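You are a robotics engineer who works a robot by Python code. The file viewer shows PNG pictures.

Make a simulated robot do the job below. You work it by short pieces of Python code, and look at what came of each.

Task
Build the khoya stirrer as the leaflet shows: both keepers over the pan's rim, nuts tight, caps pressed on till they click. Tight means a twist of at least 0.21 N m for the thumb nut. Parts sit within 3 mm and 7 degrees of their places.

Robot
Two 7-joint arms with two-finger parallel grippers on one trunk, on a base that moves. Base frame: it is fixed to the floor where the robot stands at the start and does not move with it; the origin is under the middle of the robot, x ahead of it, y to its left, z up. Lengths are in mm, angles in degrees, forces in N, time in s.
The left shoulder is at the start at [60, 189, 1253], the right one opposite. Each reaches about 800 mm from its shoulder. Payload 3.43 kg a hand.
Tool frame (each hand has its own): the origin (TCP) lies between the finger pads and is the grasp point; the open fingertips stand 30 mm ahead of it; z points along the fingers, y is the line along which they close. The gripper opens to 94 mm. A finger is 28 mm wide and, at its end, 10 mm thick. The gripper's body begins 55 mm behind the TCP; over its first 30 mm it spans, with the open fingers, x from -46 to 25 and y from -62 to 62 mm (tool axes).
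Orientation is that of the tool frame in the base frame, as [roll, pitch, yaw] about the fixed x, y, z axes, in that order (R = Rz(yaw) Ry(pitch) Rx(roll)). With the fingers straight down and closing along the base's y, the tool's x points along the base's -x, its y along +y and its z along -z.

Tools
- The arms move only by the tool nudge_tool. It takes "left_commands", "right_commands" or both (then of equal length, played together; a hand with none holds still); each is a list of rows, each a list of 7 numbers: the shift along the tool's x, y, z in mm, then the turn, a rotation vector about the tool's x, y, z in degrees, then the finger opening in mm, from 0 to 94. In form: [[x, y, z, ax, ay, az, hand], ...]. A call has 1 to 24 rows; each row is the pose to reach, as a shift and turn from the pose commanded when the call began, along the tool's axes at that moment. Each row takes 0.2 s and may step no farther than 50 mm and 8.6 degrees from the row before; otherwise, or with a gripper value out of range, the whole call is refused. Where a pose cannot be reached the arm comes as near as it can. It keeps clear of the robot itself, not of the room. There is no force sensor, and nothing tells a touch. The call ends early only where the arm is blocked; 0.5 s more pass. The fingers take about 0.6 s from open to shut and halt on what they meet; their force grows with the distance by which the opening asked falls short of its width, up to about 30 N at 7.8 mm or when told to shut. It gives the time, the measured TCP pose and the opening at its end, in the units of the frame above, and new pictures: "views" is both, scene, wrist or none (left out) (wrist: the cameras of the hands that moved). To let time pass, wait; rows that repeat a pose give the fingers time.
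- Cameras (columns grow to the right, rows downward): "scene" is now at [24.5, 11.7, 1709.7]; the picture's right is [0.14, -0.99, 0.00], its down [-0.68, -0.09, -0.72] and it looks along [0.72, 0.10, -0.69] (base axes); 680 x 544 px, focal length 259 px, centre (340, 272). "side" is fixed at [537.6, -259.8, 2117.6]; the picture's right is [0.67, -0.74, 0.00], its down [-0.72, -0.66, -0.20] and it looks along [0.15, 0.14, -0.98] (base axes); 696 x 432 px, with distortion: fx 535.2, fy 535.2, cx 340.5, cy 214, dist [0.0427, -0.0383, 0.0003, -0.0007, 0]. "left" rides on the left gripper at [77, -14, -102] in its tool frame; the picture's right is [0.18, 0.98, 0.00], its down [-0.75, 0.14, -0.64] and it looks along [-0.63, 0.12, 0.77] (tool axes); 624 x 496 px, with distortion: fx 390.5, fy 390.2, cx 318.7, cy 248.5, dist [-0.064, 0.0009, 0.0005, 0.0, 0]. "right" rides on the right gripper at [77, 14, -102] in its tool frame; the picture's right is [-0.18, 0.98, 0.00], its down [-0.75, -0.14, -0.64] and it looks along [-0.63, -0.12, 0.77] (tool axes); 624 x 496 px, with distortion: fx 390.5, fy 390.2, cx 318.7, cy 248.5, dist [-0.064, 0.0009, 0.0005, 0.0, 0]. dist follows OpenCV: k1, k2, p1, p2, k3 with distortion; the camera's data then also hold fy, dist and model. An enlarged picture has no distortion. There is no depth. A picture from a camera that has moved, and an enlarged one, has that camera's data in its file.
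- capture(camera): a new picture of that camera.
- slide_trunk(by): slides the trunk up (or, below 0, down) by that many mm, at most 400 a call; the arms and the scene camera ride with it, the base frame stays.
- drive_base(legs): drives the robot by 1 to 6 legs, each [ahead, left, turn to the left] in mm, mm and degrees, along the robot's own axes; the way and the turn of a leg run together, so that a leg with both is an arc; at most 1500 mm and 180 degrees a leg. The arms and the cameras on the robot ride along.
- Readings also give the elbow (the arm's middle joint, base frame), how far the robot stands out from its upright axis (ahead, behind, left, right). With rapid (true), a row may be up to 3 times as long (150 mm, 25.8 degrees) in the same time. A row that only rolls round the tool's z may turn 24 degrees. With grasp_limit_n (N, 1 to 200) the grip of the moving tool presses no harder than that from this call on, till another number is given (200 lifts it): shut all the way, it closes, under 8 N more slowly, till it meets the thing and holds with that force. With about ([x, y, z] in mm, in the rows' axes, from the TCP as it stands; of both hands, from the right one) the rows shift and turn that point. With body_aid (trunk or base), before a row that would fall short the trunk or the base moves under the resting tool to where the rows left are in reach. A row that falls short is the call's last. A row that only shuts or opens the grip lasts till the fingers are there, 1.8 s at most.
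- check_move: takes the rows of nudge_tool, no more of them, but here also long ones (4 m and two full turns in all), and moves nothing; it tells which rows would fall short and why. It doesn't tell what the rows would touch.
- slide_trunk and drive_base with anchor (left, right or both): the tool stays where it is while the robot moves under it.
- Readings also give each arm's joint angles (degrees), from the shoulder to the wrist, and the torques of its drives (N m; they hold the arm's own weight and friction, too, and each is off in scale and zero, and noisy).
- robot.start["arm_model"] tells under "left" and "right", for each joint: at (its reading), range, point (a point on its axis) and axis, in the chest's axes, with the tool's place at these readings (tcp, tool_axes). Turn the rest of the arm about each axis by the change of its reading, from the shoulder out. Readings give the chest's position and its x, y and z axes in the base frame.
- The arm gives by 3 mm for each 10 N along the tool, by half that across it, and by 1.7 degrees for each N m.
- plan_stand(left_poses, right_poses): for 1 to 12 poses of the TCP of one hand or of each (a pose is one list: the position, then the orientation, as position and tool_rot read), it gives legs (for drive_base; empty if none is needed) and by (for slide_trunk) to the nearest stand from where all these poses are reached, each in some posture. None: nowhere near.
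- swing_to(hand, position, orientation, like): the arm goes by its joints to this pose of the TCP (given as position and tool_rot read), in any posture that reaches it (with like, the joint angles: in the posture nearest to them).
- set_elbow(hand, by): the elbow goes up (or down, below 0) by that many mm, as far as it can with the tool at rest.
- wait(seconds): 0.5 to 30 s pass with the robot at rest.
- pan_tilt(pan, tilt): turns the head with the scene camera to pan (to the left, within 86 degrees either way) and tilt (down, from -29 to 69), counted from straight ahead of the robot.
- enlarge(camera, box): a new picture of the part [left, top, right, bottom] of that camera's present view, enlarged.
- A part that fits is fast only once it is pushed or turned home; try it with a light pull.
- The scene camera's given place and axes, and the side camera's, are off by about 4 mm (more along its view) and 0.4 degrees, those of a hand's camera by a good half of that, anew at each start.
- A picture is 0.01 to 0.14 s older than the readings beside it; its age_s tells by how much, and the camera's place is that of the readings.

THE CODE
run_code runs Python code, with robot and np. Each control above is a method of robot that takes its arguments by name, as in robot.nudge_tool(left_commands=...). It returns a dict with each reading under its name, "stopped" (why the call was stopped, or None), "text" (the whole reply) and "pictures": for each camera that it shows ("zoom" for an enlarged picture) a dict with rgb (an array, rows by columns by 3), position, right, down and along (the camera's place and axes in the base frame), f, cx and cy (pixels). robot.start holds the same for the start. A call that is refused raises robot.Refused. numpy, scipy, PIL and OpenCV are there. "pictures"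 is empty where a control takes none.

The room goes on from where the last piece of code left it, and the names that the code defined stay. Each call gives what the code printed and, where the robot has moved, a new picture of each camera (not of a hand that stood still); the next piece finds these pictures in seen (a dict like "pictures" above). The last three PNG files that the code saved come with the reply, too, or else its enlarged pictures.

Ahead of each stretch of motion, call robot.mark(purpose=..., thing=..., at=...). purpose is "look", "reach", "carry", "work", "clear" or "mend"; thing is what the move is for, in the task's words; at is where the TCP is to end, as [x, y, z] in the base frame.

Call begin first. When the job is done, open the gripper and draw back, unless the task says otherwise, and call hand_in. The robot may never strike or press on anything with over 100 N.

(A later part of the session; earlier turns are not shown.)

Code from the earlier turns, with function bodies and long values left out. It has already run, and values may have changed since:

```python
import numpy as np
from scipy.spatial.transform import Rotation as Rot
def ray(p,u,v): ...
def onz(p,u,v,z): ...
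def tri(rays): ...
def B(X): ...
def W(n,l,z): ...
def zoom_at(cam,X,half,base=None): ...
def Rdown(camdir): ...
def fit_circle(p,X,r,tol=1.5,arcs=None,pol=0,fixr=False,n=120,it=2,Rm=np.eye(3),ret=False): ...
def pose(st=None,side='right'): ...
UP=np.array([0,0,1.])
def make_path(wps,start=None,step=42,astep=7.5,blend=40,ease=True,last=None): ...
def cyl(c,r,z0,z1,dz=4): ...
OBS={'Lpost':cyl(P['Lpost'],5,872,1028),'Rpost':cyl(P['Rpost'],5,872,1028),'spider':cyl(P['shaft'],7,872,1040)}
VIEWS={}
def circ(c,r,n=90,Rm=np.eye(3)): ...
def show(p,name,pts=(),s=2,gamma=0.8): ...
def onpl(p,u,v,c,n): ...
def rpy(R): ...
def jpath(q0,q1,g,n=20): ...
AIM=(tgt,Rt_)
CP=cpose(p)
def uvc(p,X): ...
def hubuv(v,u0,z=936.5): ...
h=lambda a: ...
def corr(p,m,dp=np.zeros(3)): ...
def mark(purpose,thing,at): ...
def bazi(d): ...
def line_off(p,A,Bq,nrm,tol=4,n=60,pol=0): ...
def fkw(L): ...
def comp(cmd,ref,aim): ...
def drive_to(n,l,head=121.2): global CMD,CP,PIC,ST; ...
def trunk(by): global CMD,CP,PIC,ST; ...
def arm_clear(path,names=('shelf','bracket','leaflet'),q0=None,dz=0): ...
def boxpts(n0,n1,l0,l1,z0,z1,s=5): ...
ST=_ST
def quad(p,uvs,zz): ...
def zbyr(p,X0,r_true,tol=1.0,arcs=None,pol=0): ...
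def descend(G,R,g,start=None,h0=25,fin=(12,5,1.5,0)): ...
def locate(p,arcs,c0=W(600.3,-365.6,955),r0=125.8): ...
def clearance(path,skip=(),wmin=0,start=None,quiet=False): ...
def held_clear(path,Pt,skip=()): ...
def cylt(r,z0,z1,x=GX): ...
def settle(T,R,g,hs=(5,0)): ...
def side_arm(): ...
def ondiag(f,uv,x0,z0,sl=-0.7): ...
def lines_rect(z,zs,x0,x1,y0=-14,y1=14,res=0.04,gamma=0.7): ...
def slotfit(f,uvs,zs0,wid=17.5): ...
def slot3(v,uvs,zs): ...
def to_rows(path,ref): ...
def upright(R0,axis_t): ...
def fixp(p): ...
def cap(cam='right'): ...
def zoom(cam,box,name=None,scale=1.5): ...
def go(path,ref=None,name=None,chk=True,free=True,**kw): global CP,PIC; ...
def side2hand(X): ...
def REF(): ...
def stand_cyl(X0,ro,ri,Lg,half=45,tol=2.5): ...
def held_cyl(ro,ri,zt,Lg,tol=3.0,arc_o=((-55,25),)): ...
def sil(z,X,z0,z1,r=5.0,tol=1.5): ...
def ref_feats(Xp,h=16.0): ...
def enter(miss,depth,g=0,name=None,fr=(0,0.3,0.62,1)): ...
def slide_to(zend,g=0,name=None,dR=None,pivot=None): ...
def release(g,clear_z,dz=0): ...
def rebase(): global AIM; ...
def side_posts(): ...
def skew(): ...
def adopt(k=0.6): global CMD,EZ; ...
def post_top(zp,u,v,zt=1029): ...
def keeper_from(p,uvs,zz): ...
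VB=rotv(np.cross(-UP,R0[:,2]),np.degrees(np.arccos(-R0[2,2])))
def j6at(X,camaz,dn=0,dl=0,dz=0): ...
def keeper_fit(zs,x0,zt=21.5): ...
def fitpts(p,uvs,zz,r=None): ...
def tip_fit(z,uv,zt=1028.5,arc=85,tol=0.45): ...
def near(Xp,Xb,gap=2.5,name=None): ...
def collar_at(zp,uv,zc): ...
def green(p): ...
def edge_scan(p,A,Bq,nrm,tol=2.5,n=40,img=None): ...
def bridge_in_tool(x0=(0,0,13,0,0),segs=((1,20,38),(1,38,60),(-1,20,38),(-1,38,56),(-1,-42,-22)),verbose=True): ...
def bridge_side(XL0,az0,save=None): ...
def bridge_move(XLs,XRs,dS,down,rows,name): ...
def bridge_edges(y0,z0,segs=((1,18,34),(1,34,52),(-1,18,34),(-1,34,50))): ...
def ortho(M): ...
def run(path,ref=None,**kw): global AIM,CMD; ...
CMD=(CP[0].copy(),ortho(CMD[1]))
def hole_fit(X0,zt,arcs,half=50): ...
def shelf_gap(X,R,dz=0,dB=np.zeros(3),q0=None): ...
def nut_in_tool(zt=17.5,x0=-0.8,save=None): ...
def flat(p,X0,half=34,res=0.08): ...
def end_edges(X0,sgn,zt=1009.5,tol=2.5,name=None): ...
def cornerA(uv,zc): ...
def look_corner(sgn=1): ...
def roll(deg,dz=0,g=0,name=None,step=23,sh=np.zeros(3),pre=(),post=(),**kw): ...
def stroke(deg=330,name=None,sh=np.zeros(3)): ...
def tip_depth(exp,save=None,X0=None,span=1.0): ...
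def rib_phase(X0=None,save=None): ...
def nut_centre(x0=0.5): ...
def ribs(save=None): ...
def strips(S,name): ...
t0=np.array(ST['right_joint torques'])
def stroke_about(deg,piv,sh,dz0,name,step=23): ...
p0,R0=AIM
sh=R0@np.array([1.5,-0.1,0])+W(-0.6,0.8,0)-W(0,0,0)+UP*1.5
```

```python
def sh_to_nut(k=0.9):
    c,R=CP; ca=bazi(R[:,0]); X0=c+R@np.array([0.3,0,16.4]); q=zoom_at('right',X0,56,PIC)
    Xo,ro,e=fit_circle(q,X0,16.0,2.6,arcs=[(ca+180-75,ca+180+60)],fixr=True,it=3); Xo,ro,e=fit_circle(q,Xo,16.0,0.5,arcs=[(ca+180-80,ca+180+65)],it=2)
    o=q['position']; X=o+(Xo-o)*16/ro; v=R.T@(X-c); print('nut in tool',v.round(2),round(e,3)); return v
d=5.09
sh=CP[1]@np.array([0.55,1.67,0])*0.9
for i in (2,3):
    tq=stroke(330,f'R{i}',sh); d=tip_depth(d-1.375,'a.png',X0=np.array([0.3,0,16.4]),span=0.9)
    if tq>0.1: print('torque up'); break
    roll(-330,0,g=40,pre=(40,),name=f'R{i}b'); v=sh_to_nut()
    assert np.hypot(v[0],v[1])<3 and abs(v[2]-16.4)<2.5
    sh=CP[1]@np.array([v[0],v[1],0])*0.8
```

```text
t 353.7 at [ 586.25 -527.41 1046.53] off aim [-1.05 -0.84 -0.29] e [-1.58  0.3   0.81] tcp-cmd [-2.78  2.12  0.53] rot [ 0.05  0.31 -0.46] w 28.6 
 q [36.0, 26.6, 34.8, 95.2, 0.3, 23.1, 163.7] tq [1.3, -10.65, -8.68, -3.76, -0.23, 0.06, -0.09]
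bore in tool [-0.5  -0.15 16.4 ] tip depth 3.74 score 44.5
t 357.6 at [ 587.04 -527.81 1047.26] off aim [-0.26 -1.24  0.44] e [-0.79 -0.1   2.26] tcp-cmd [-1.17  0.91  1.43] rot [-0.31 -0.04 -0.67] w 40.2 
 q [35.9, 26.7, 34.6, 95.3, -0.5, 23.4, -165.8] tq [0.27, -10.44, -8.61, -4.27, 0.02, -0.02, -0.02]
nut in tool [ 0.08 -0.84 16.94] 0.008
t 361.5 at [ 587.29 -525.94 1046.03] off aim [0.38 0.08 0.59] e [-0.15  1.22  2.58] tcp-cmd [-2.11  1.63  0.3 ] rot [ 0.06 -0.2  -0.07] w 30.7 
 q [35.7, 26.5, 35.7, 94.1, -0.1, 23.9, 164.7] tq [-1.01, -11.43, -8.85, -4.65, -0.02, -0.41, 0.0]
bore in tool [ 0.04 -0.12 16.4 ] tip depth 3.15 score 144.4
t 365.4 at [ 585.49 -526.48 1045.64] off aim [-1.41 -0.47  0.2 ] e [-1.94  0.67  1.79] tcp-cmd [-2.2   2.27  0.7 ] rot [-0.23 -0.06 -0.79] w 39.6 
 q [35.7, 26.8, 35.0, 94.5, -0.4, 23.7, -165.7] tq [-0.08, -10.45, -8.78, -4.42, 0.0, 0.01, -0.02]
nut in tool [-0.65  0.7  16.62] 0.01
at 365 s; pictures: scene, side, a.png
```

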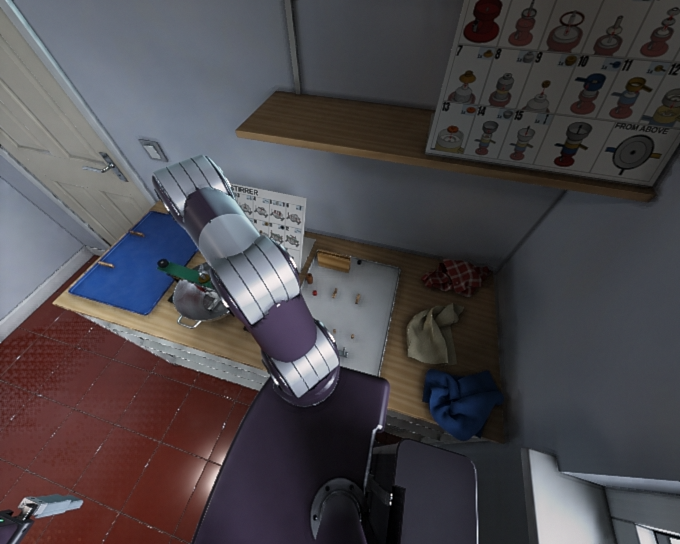

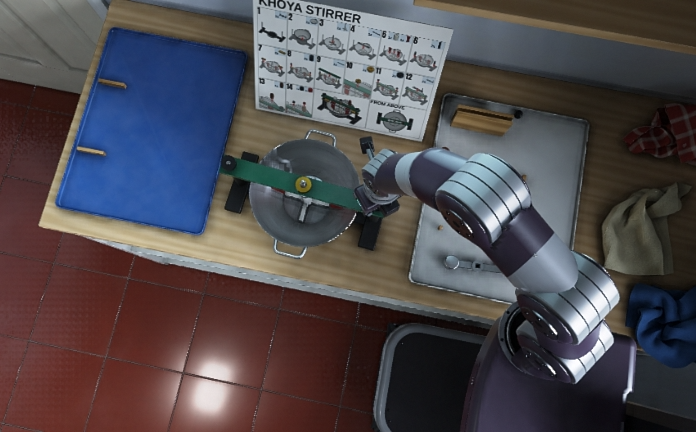

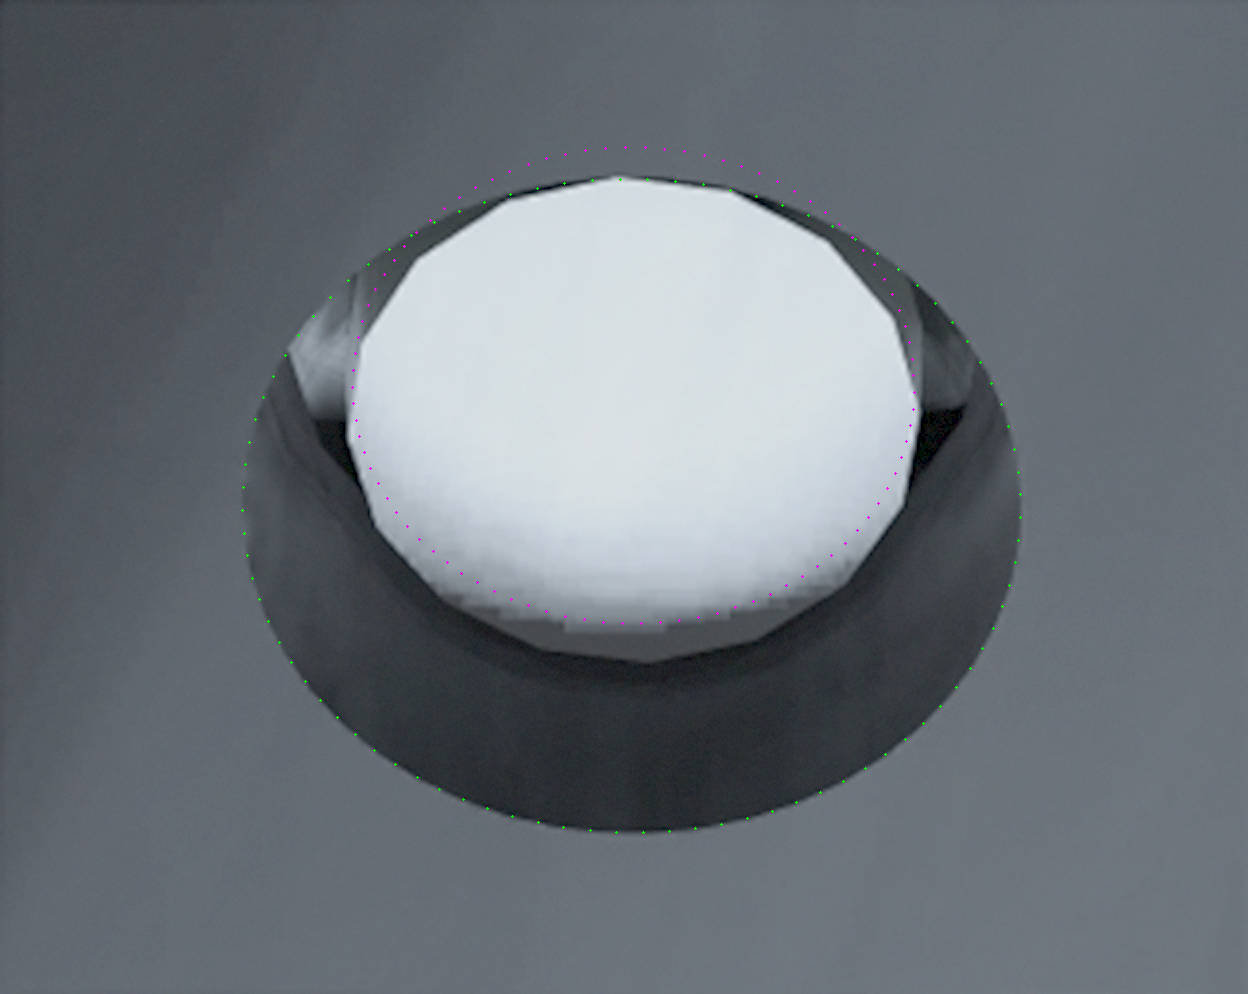

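```python
tq=stroke(330,'R4',sh*0.6); d=tip_depth(0.95,'a.png',X0=np.array([0.0,0,16.4]),span=0.6)
```

```text
t 369.3 at [ 585.46 -527.34 1044.39] off aim [-1.44 -0.86  0.32] e [-1.97  0.28  2.03] tcp-cmd [-2.55  0.96  0.78] rot [ 0.12 -0.1  -0.22] w 30.5 
 q [35.9, 26.3, 36.3, 93.8, 0.3, 23.5, 163.9] tq [0.67, -12.58, -9.96, -5.25, -0.31, -0.41, -0.01]
bore in tool [-0.28 -0.15 16.4 ] tip depth 0.86 score 523.4
at 369 s; pictures: scene, right, side, a.png
```

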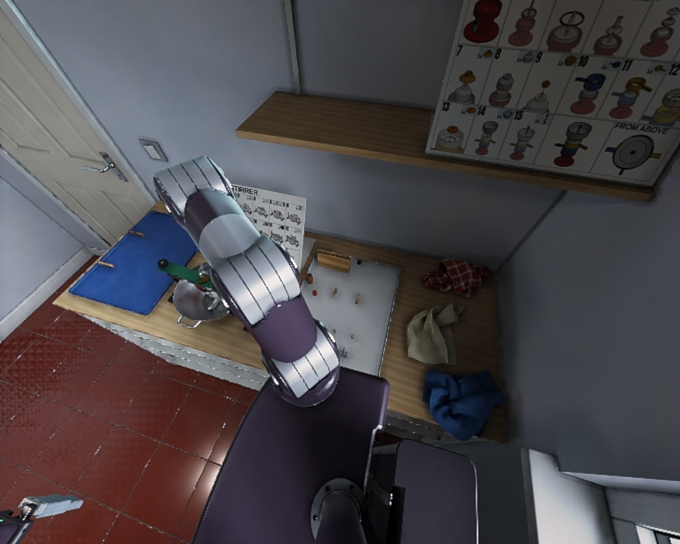

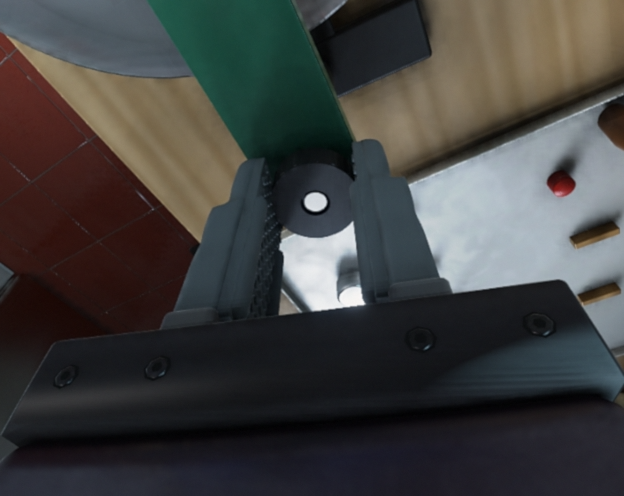

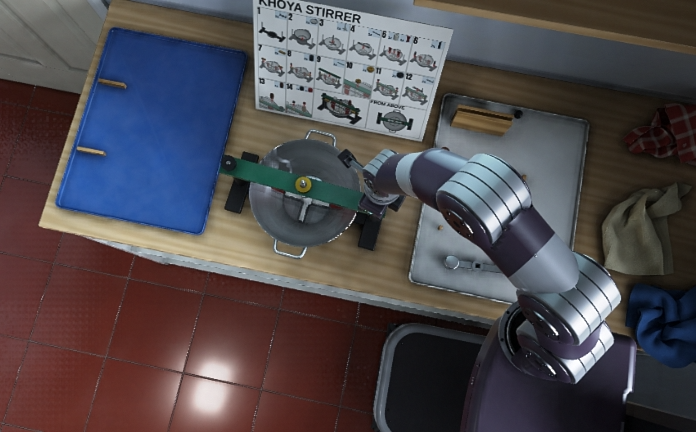

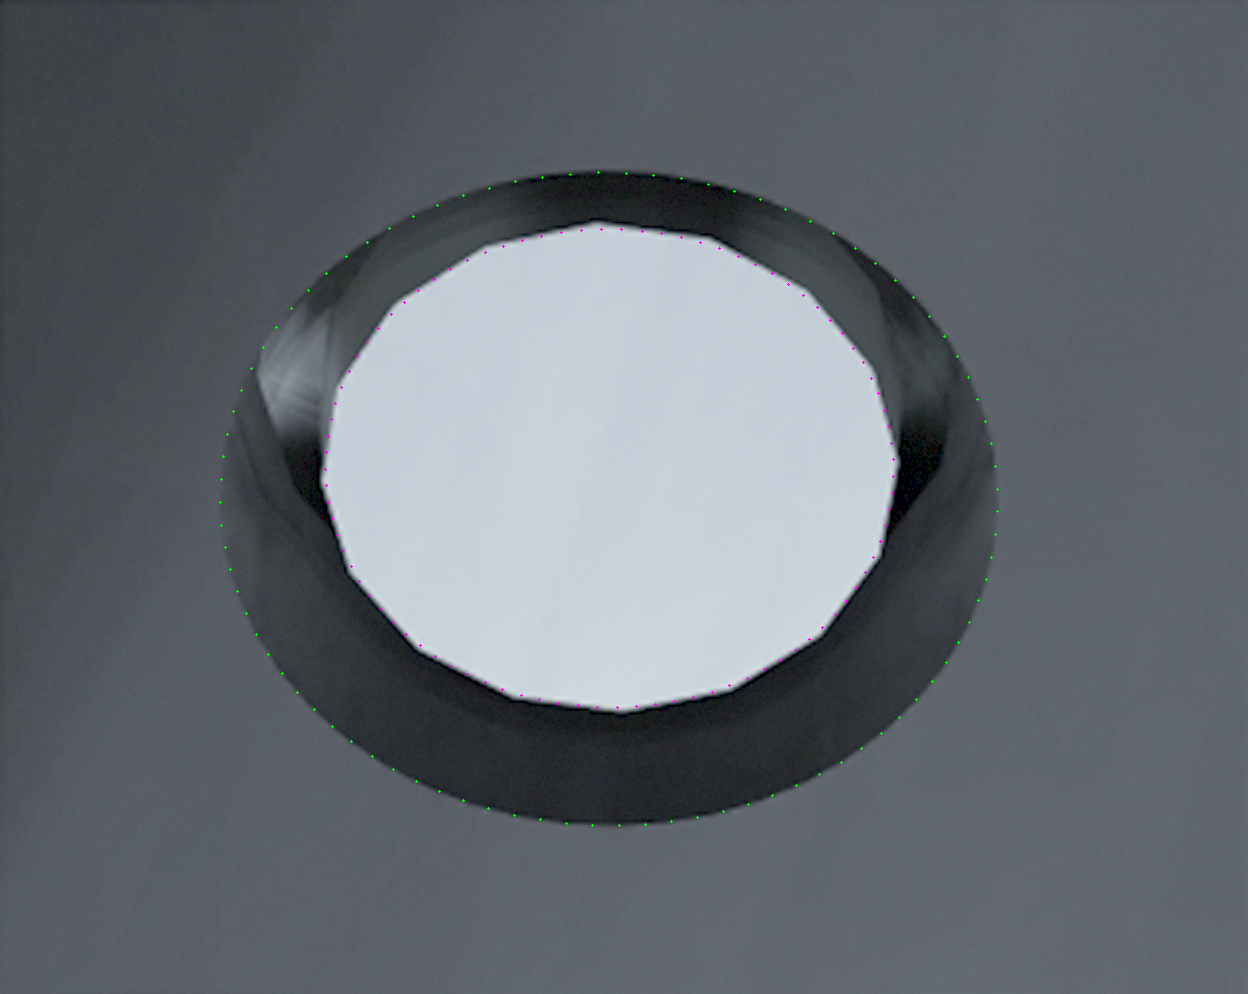

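```python
roll(-210,0,g=40,pre=(40,),name='R4b'); v=sh_to_nut()
assert np.hypot(v[0],v[1])<3 and abs(v[2]-16.4)<2.5
sh=CP[1]@np.array([v[0],v[1],0])*0.6
p0,R0=AIM; p1=p0+sh
pa=[(p1,R0,0)]+[(p1-UP*min(a_,150)/360*1.5,R0@Rot.from_rotvec([0,0,np.radians(a_)]).as_matrix(),0) for a_ in (20,43,66,89,112,130,143,154,165,175)]
go(pa,ref=AIM,chk=False,name='R5'); d=tip_depth(0.5,'a.png',X0=np.array([0.0,0,16.4]),span=0.6)
```

```text
t 372.1 at [ 586.25 -524.92 1046.57] off aim [-0.64  1.55  2.5 ] e [-1.17  2.69  3.44] tcp-cmd [-2.26  0.67  1.18] rot [-0.01  0.31 -0.48] w 40.5 
 q [35.7, 26.6, 35.6, 94.2, -0.6, 23.7, -45.3] tq [0.22, -11.37, -8.53, -3.51, -0.14, -0.05, 0.0]
nut in tool [ 1.76  0.61 17.14] 0.009
t 374.8 at [ 585.48 -528.01 1043.68] off aim [-1.25 -0.43  0.23] e [-1.78  0.71  1.85] tcp-cmd [-3.45  1.07  0.9 ] rot [ 0.01 -0.25 -1.51] w 28.8 
 q [35.8, 26.7, 35.8, 94.2, -0.6, 23.5, 128.4] tq [0.18, -11.16, -9.54, -5.67, 0.62, -0.41, 0.59]
bore in tool [ 0.86  1.09 16.4 ] tip depth 0.71 score -1.5
at 375 s; pictures: scene, right, side, a.png
```

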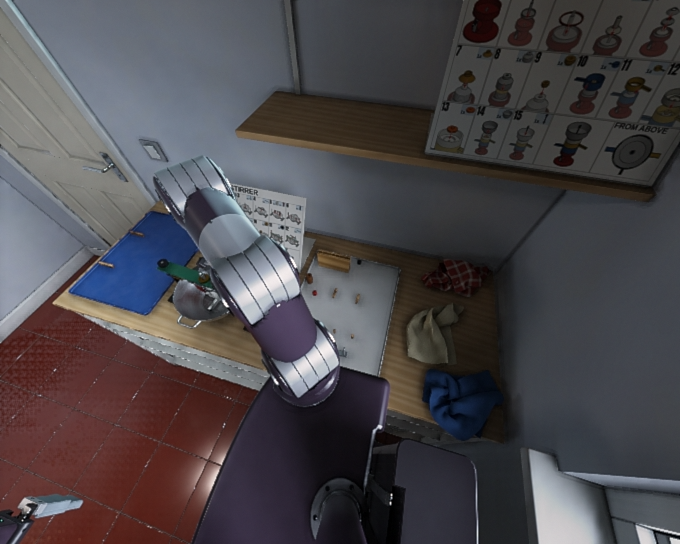

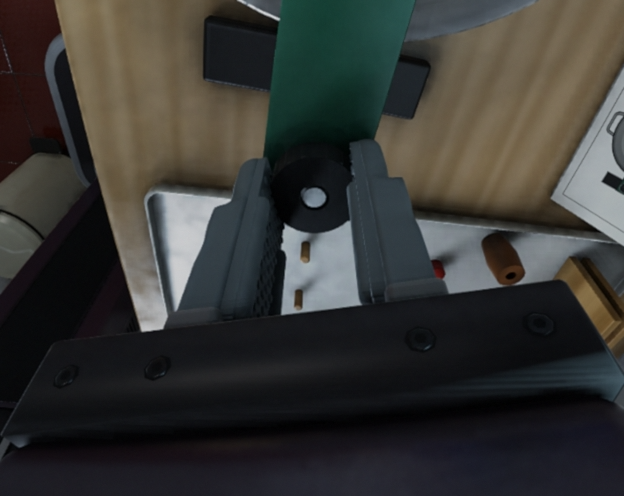

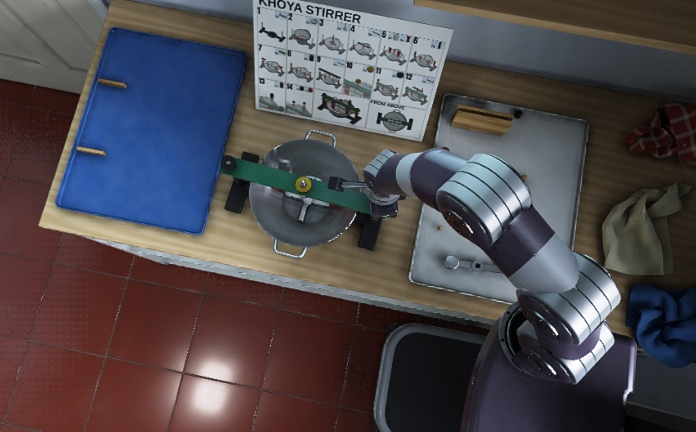

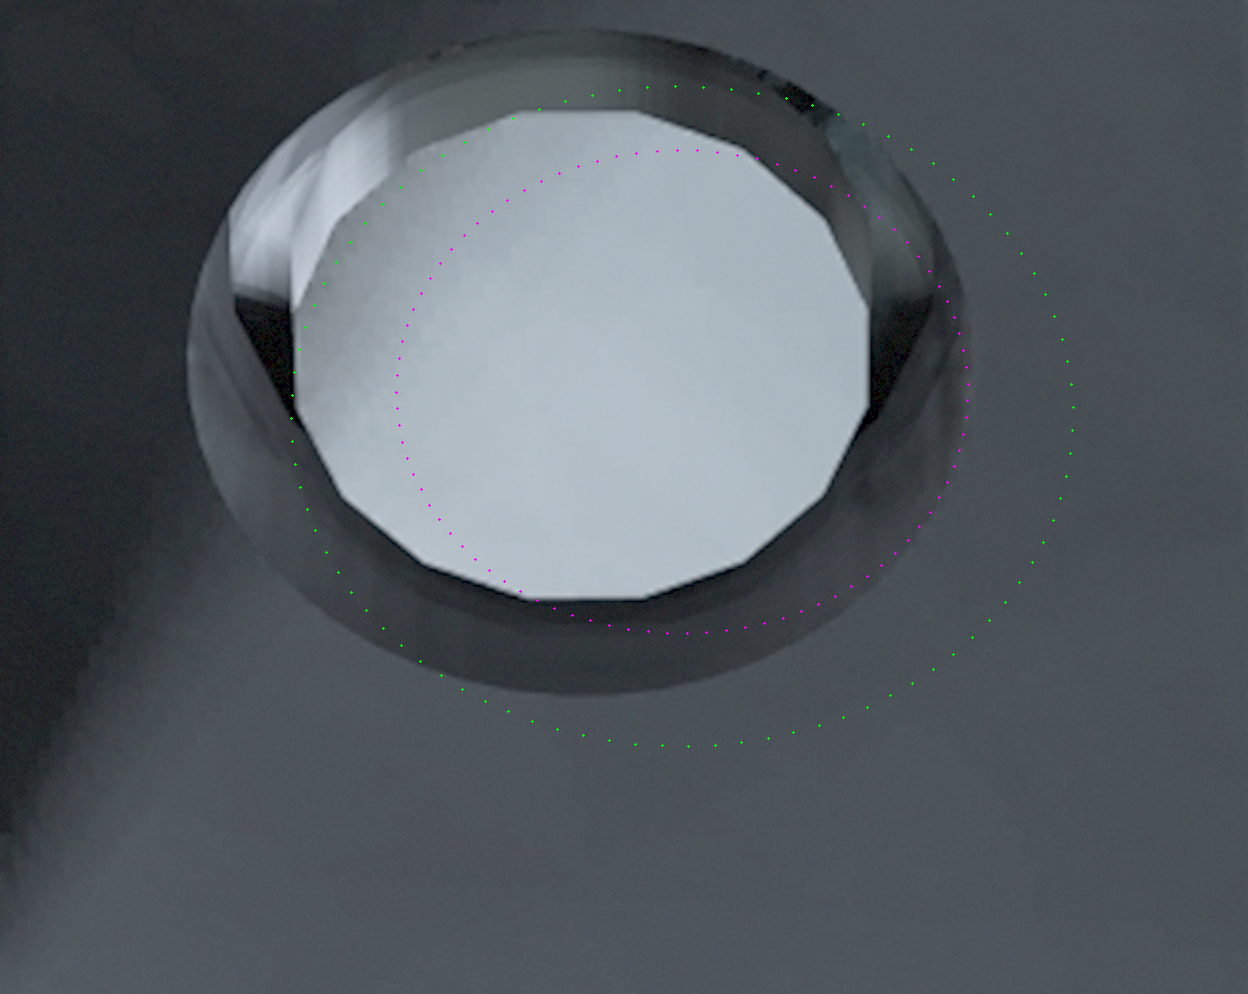

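```python
tip_depth(0.5,None,X0=np.array([1.7,-0.3,16.4]),span=0.6)
q=VIEWS['hubA']
Xh,rh,e=fit_circle(q,onz(q,*h((643,587)),882),13,1.0,it=3); o=q['position']; Xh13=o+(Xh-o)*13/rh; print(B(Xh),rh,e,B(Xh13))
cs=np.array([B(onz(q,*h(u),Xh13[2])) for u in ((487,484),(755,444),(793,715),(535,751))]); print(cs, cs.mean(0))
for i in range(4): d_=cs[(i+1)%4]-cs[i]; print(np.linalg.norm(d_).round(2),np.degrees(np.arctan2(d_[1],d_[0])).round(2))
ps=cap('scene'); 
zl=zoom_at('scene',W(830,-400,960),60,ps); show(zl,'a.png',[],2)
pd=cap('side'); zl=zoom('side',[250,60,430,140]); show(zl,'b.png',[],2)
```

```text
bore in tool [ 1.98 -0.11 16.4 ] tip depth 0.26 score 449.9
[ 518.11 -780.68  882.  ] 13.095825573334427 0.01318611907670686 [ 518.01 -781.11  883.37]
[[ 523.62 -786.24  883.37]
 [ 512.85 -786.74  883.37]
 [ 512.38 -776.04  883.37]
 [ 523.13 -775.58  883.37]] [ 517.99 -781.15  883.37]
10.78 -177.31
10.71 92.51
10.76 2.47
10.67 -87.38
at 375 s; pictures: a.png, b.png
```

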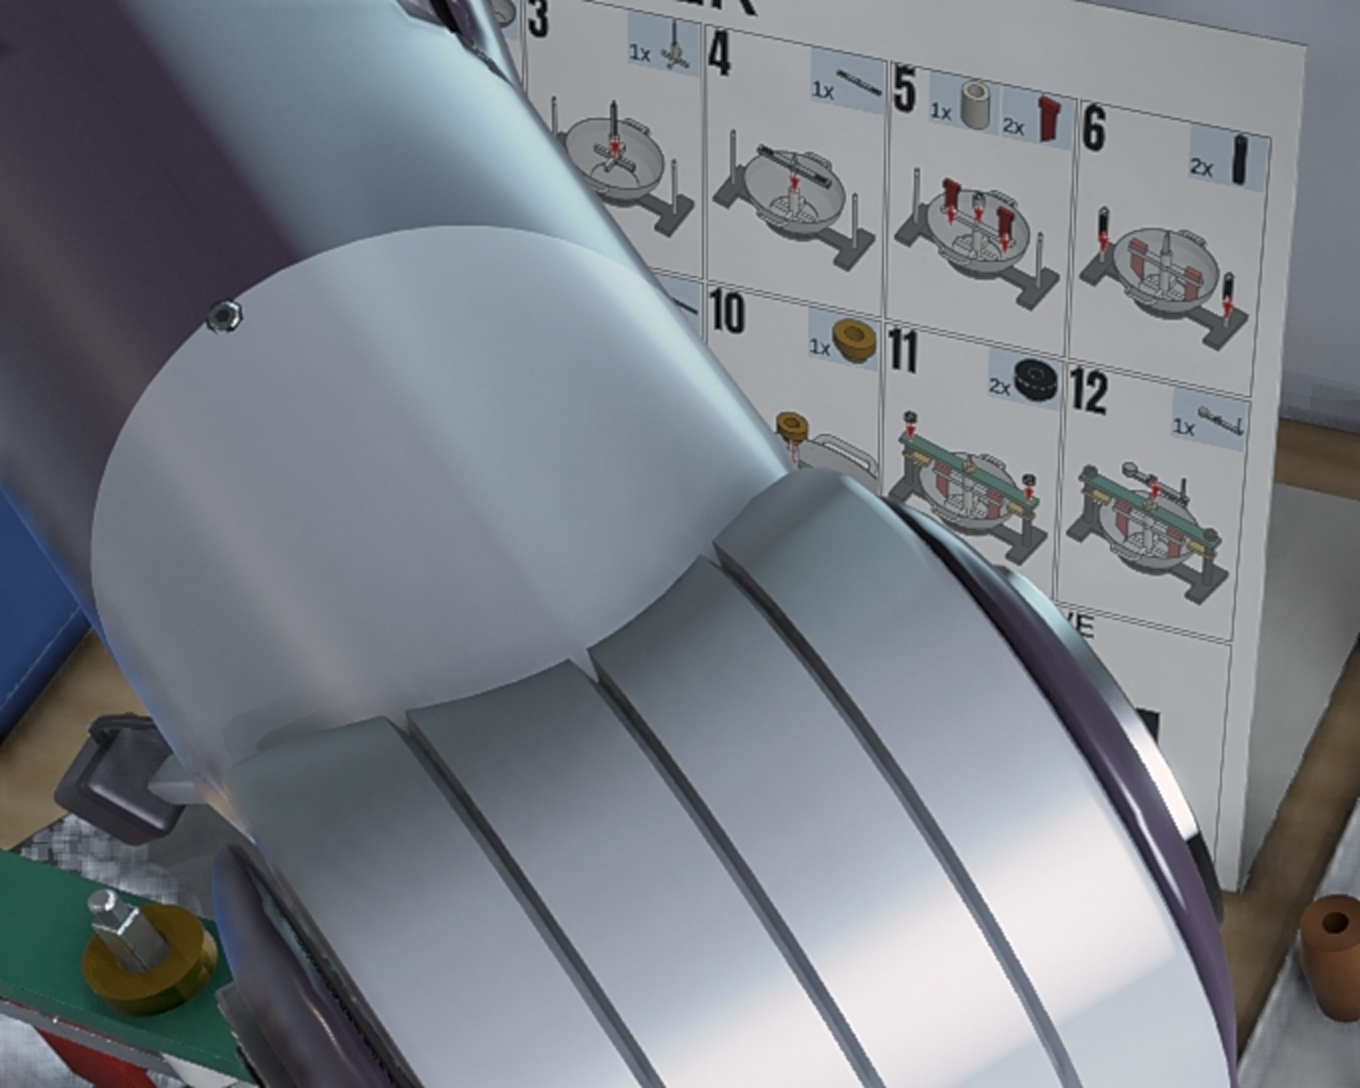

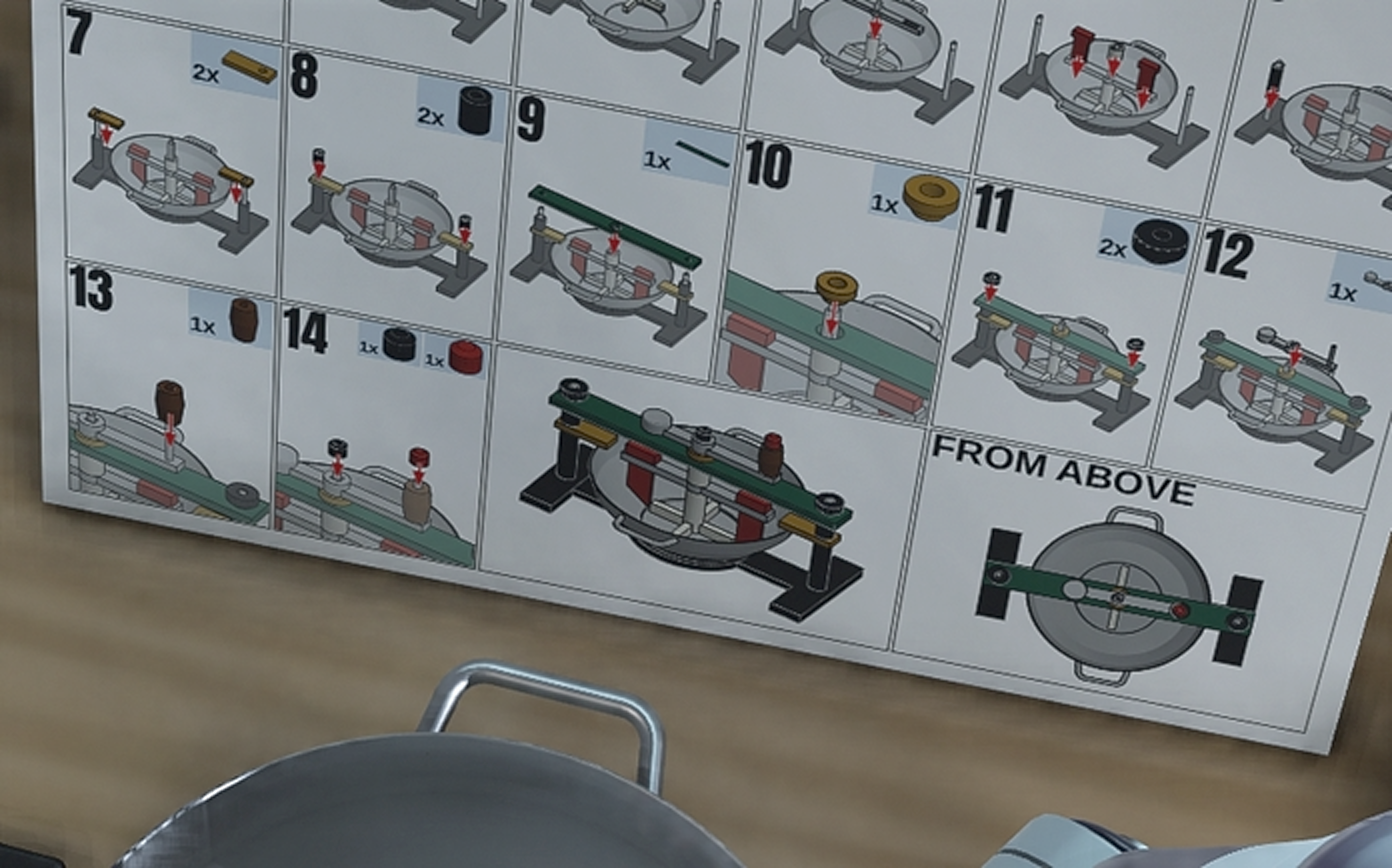

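```python
OBS['nutR']=cyl(W(585.5,-528,0),16,1009,1028)
Rc=VB@Rdown(92.55); Hc=W(518,-782,883.4+15+42)
p0,R0=AIM
pa=[(p0,R0,42)]+[(p0+UP*x,R0,44) for x in (10,)]
pa+=make_path([(p0+UP*58,R0,44),(W(553,-640,1085),VB@Rdown(100),44),(W(520,-770,1000),Rc,44),(Hc+UP*28,Rc,44),(Hc,Rc,44)],start=pa[-1],blend=30)
print(len(pa)); clearance(pa[3:],start=pa[2]); arm_clear(pa); print([B(p).round() for p,R,g in pa][:7])
```

```text
13
hand {'Rpost': (25.6, 'f1', 0), 'crank': (27.8, 'f1', 9), 'nutR': (22.7, 'f1', 0)}
arm {'shelf': (154, 12), 'bracket': (225, 3), 'leaflet': (285, 0)} ik err 0.0 q end [ 73.  23.  68. 111.   0. -22. 104.] j6 -22.0 27.0 j7 104.0 130.0
[array([ 587., -528., 1043.]), array([ 587., -528., 1053.]), array([ 587., -528., 1074.]), array([ 580., -551., 1098.]), array([ 569., -587., 1093.]), array([ 558., -623., 1087.]), array([ 549., -657., 1073.])]
at 375 s; pictures: none, as the robot has not moved
```

```python
mark('reach','crank',Hc-UP*42); go(pa,ref=AIM,name='crankhover')
q=zoom_at('right',W(518,-782,883.4),62,PIC); VIEWS['hubB']=q
Xh,rh,e=fit_circle(q,W(518,-782,883.4),13,3.0,arcs=[(190,350)],it=3,fixr=True); Xh,rh,e=fit_circle(q,Xh,13,0.6,it=2); o=q['position']; Xh13=o+(Xh-o)*13/rh; print(B(Xh),rh,e,B(Xh13))
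show(q,'a.png',[circ(Xh,rh)],2)
```

```text
t 378.6 at [ 519.58 -785.1   939.9 ] off aim [ 1.58 -3.1  -0.5 ] e [ 1.05 -1.96  0.4 ] tcp-cmd [ 1.06 -0.34  0.44] rot [-0.23 -0.   -0.43] w 43.6 
 q [74.2, -3.2, 93.2, 96.7, 0.0, -6.9, 103.2] tq [0.07, -4.63, -6.21, -0.36, -0.05, -0.04, -0.02]
[ 518.46 -781.7   883.4 ] 12.88471008418361 0.01699023927721477 [ 518.35 -782.36  881.98]
at 379 s; pictures: scene, right, side, a.png
```

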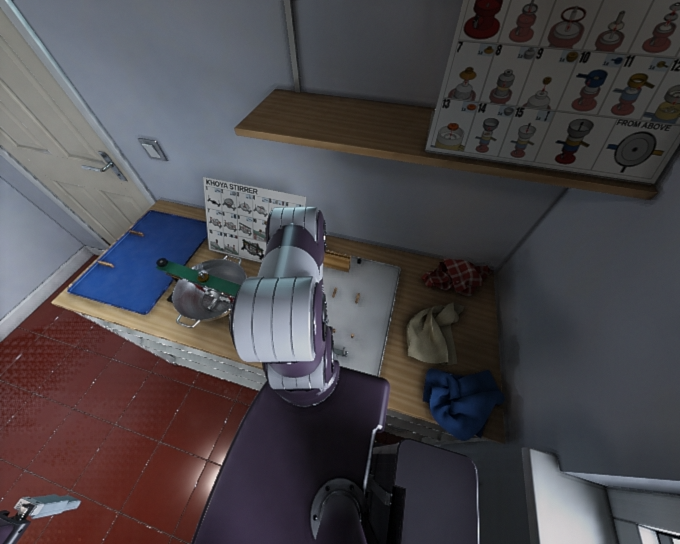

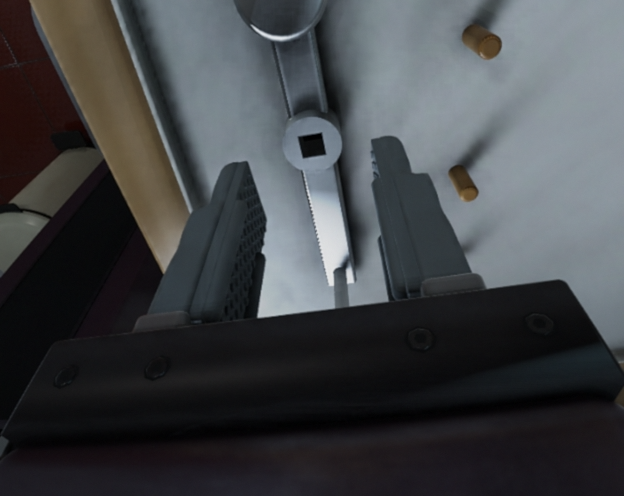

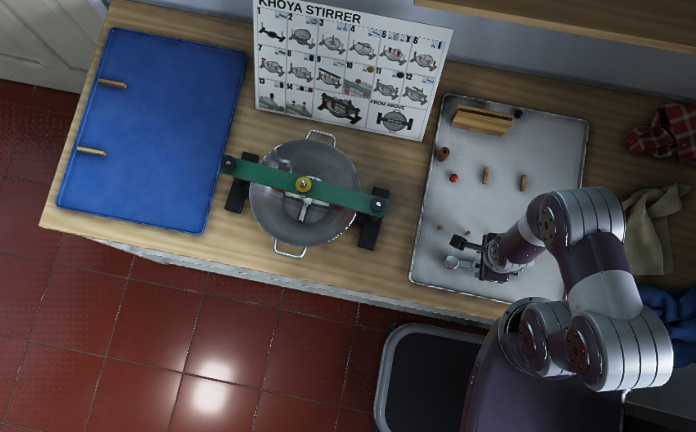

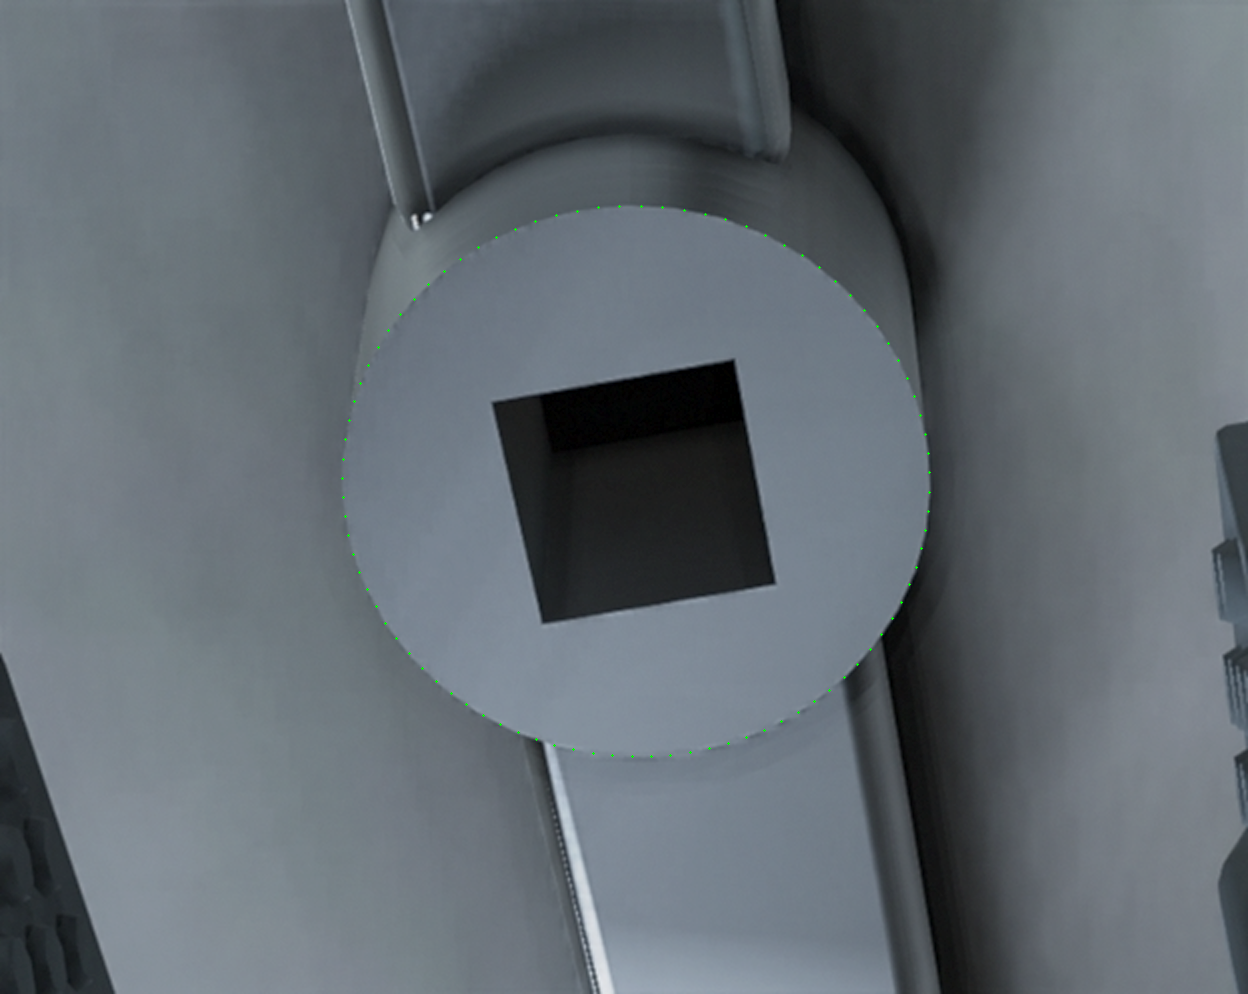

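```python
cs=np.array([B(onz(q,*h(u),Xh13[2])) for u in ((492,402),(735,359),(776,583),(542,624))]); print(cs.mean(0))
for i in range(4): d_=cs[(i+1)%4]-cs[i]; print(np.linalg.norm(d_).round(2),np.degrees(np.arctan2(d_[1],d_[0])).round(2))
o_,d_=ray(q,*h((553,452))); X,e=tri([(o_,d_),(W(*cs[3]),UP)]); print('hole bottom',B(X),e)
print('chest',ST['chest position'], 'camaz',bazi(CP[1][:,0]),bazi(CMD[1][:,0]))
G=Xh13+UP*14.6; Rg=VB@Rdown(92.4)
pk=descend(G,Rg,42)+[(G,Rg,0),(G,Rg,0)]
lift=[(G+UP*d,Rg,0) for d in (3,12,28,44,50)]
clearance(pk,skip=('crank',)); arm_clear(pk+lift)
mark('reach','crank',G); run(pk,ref=REF(),views='none',quiet=True); print(ST['right_grip_width'],B(pose()[0]),ST['right_joint torques'])
assert 22<ST['right_grip_width']<28
del OBS['crank']
mark('carry','crank',W(598,-364.5,1051)); go(lift,ref=AIM,name='cranklift')
q=zoom_at('right',CP[0]+CP[1]@np.array([0,0,14.6]),70,PIC); VIEWS['hubC']=q; show(q,'a.png',[],2)
```

```text
[ 518.37 -782.34  881.98]
10.76 2.71
10.69 -87.4
10.78 -176.98
10.75 92.5
hole bottom [ 513.24 -787.99  863.84] [0.01, 0.01]
chest [615.9, -663.9, 1294.5] camaz 92.9843183667436 92.54999724872994
hand {'peg2': (29.3, 'f1b', 2)}
arm {'shelf': (201, 6), 'bracket': (283, 6), 'leaflet': (327, 6)} ik err 0.0 q end [ 73.  -0.  89. 100.   1.  -8. 104.] j6 -12.0 -8.0 j7 104.0 104.0
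25.3 [ 517.16 -778.62  897.7 ] [0.16, -6.12, -4.04, 1.52, -0.19, 0.06, 0.0]
t 382.0 at [ 517.87 -779.23  947.26] off aim [-0.48  3.12  0.67] e [0.57 1.16 1.74] tcp-cmd [-0.72  1.42  1.16] rot [-0.12 -0.08 -0.5 ] w 25.3 
 q [72.3, 10.3, 79.3, 105.2, 0.2, -14.9, 104.9] tq [0.01, -5.65, -5.47, 0.55, -0.05, 0.03, -0.03]
at 382 s; pictures: scene, right, side, a.png
```

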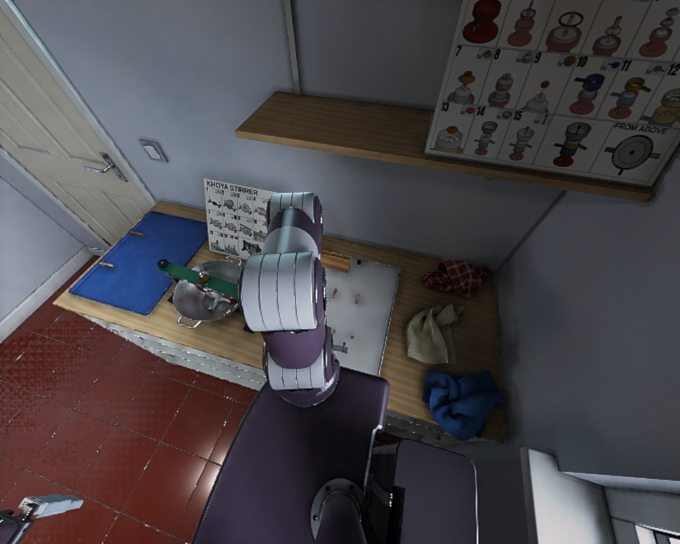

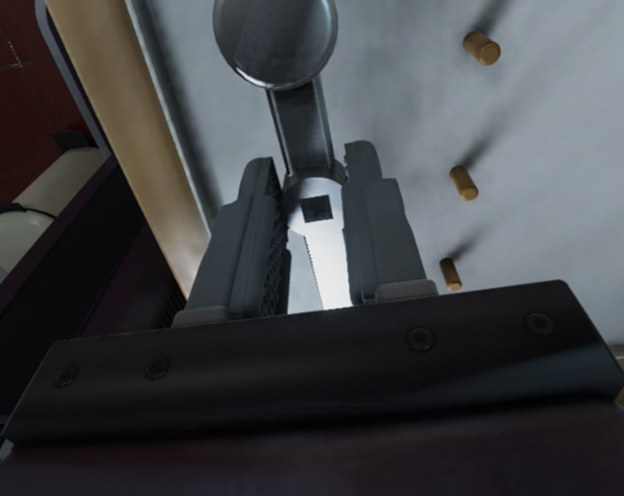

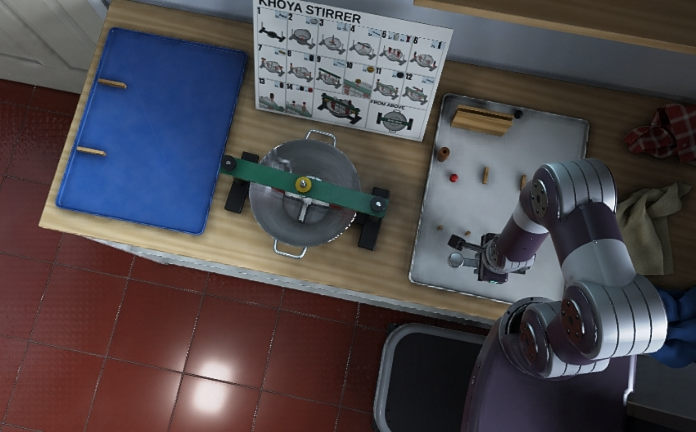

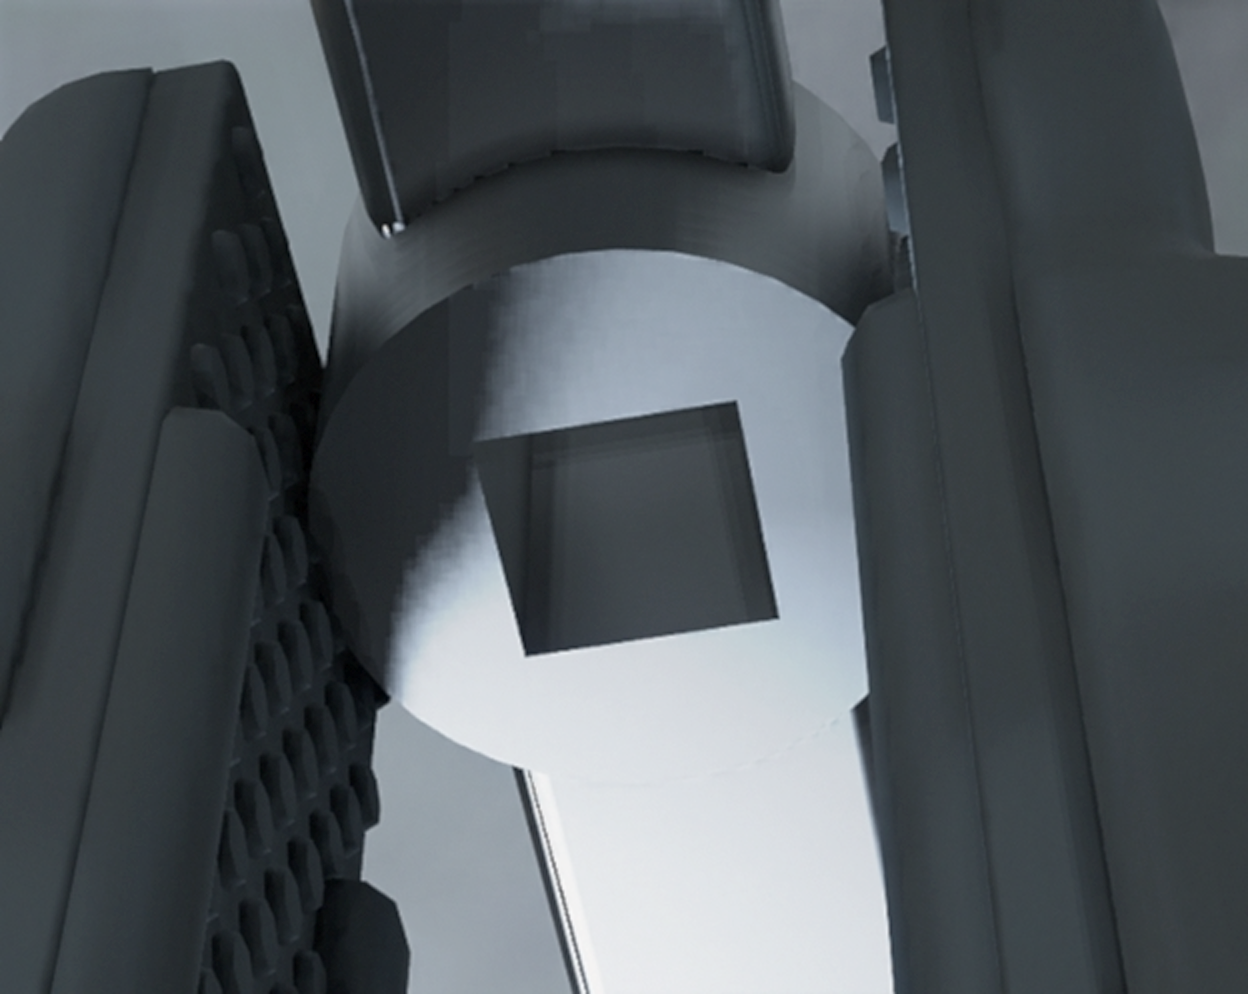

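```python
qa=VIEWS['cwA']; show(qa,'a.png',[],2)
qc=zoom_at('right',CP[0]+CP[1]@np.array([55,0,10]),80,PIC); VIEWS['cwC']=qc; show(qc,'b.png',[],2)
```

```text
at 382 s; pictures: a.png, b.png
```

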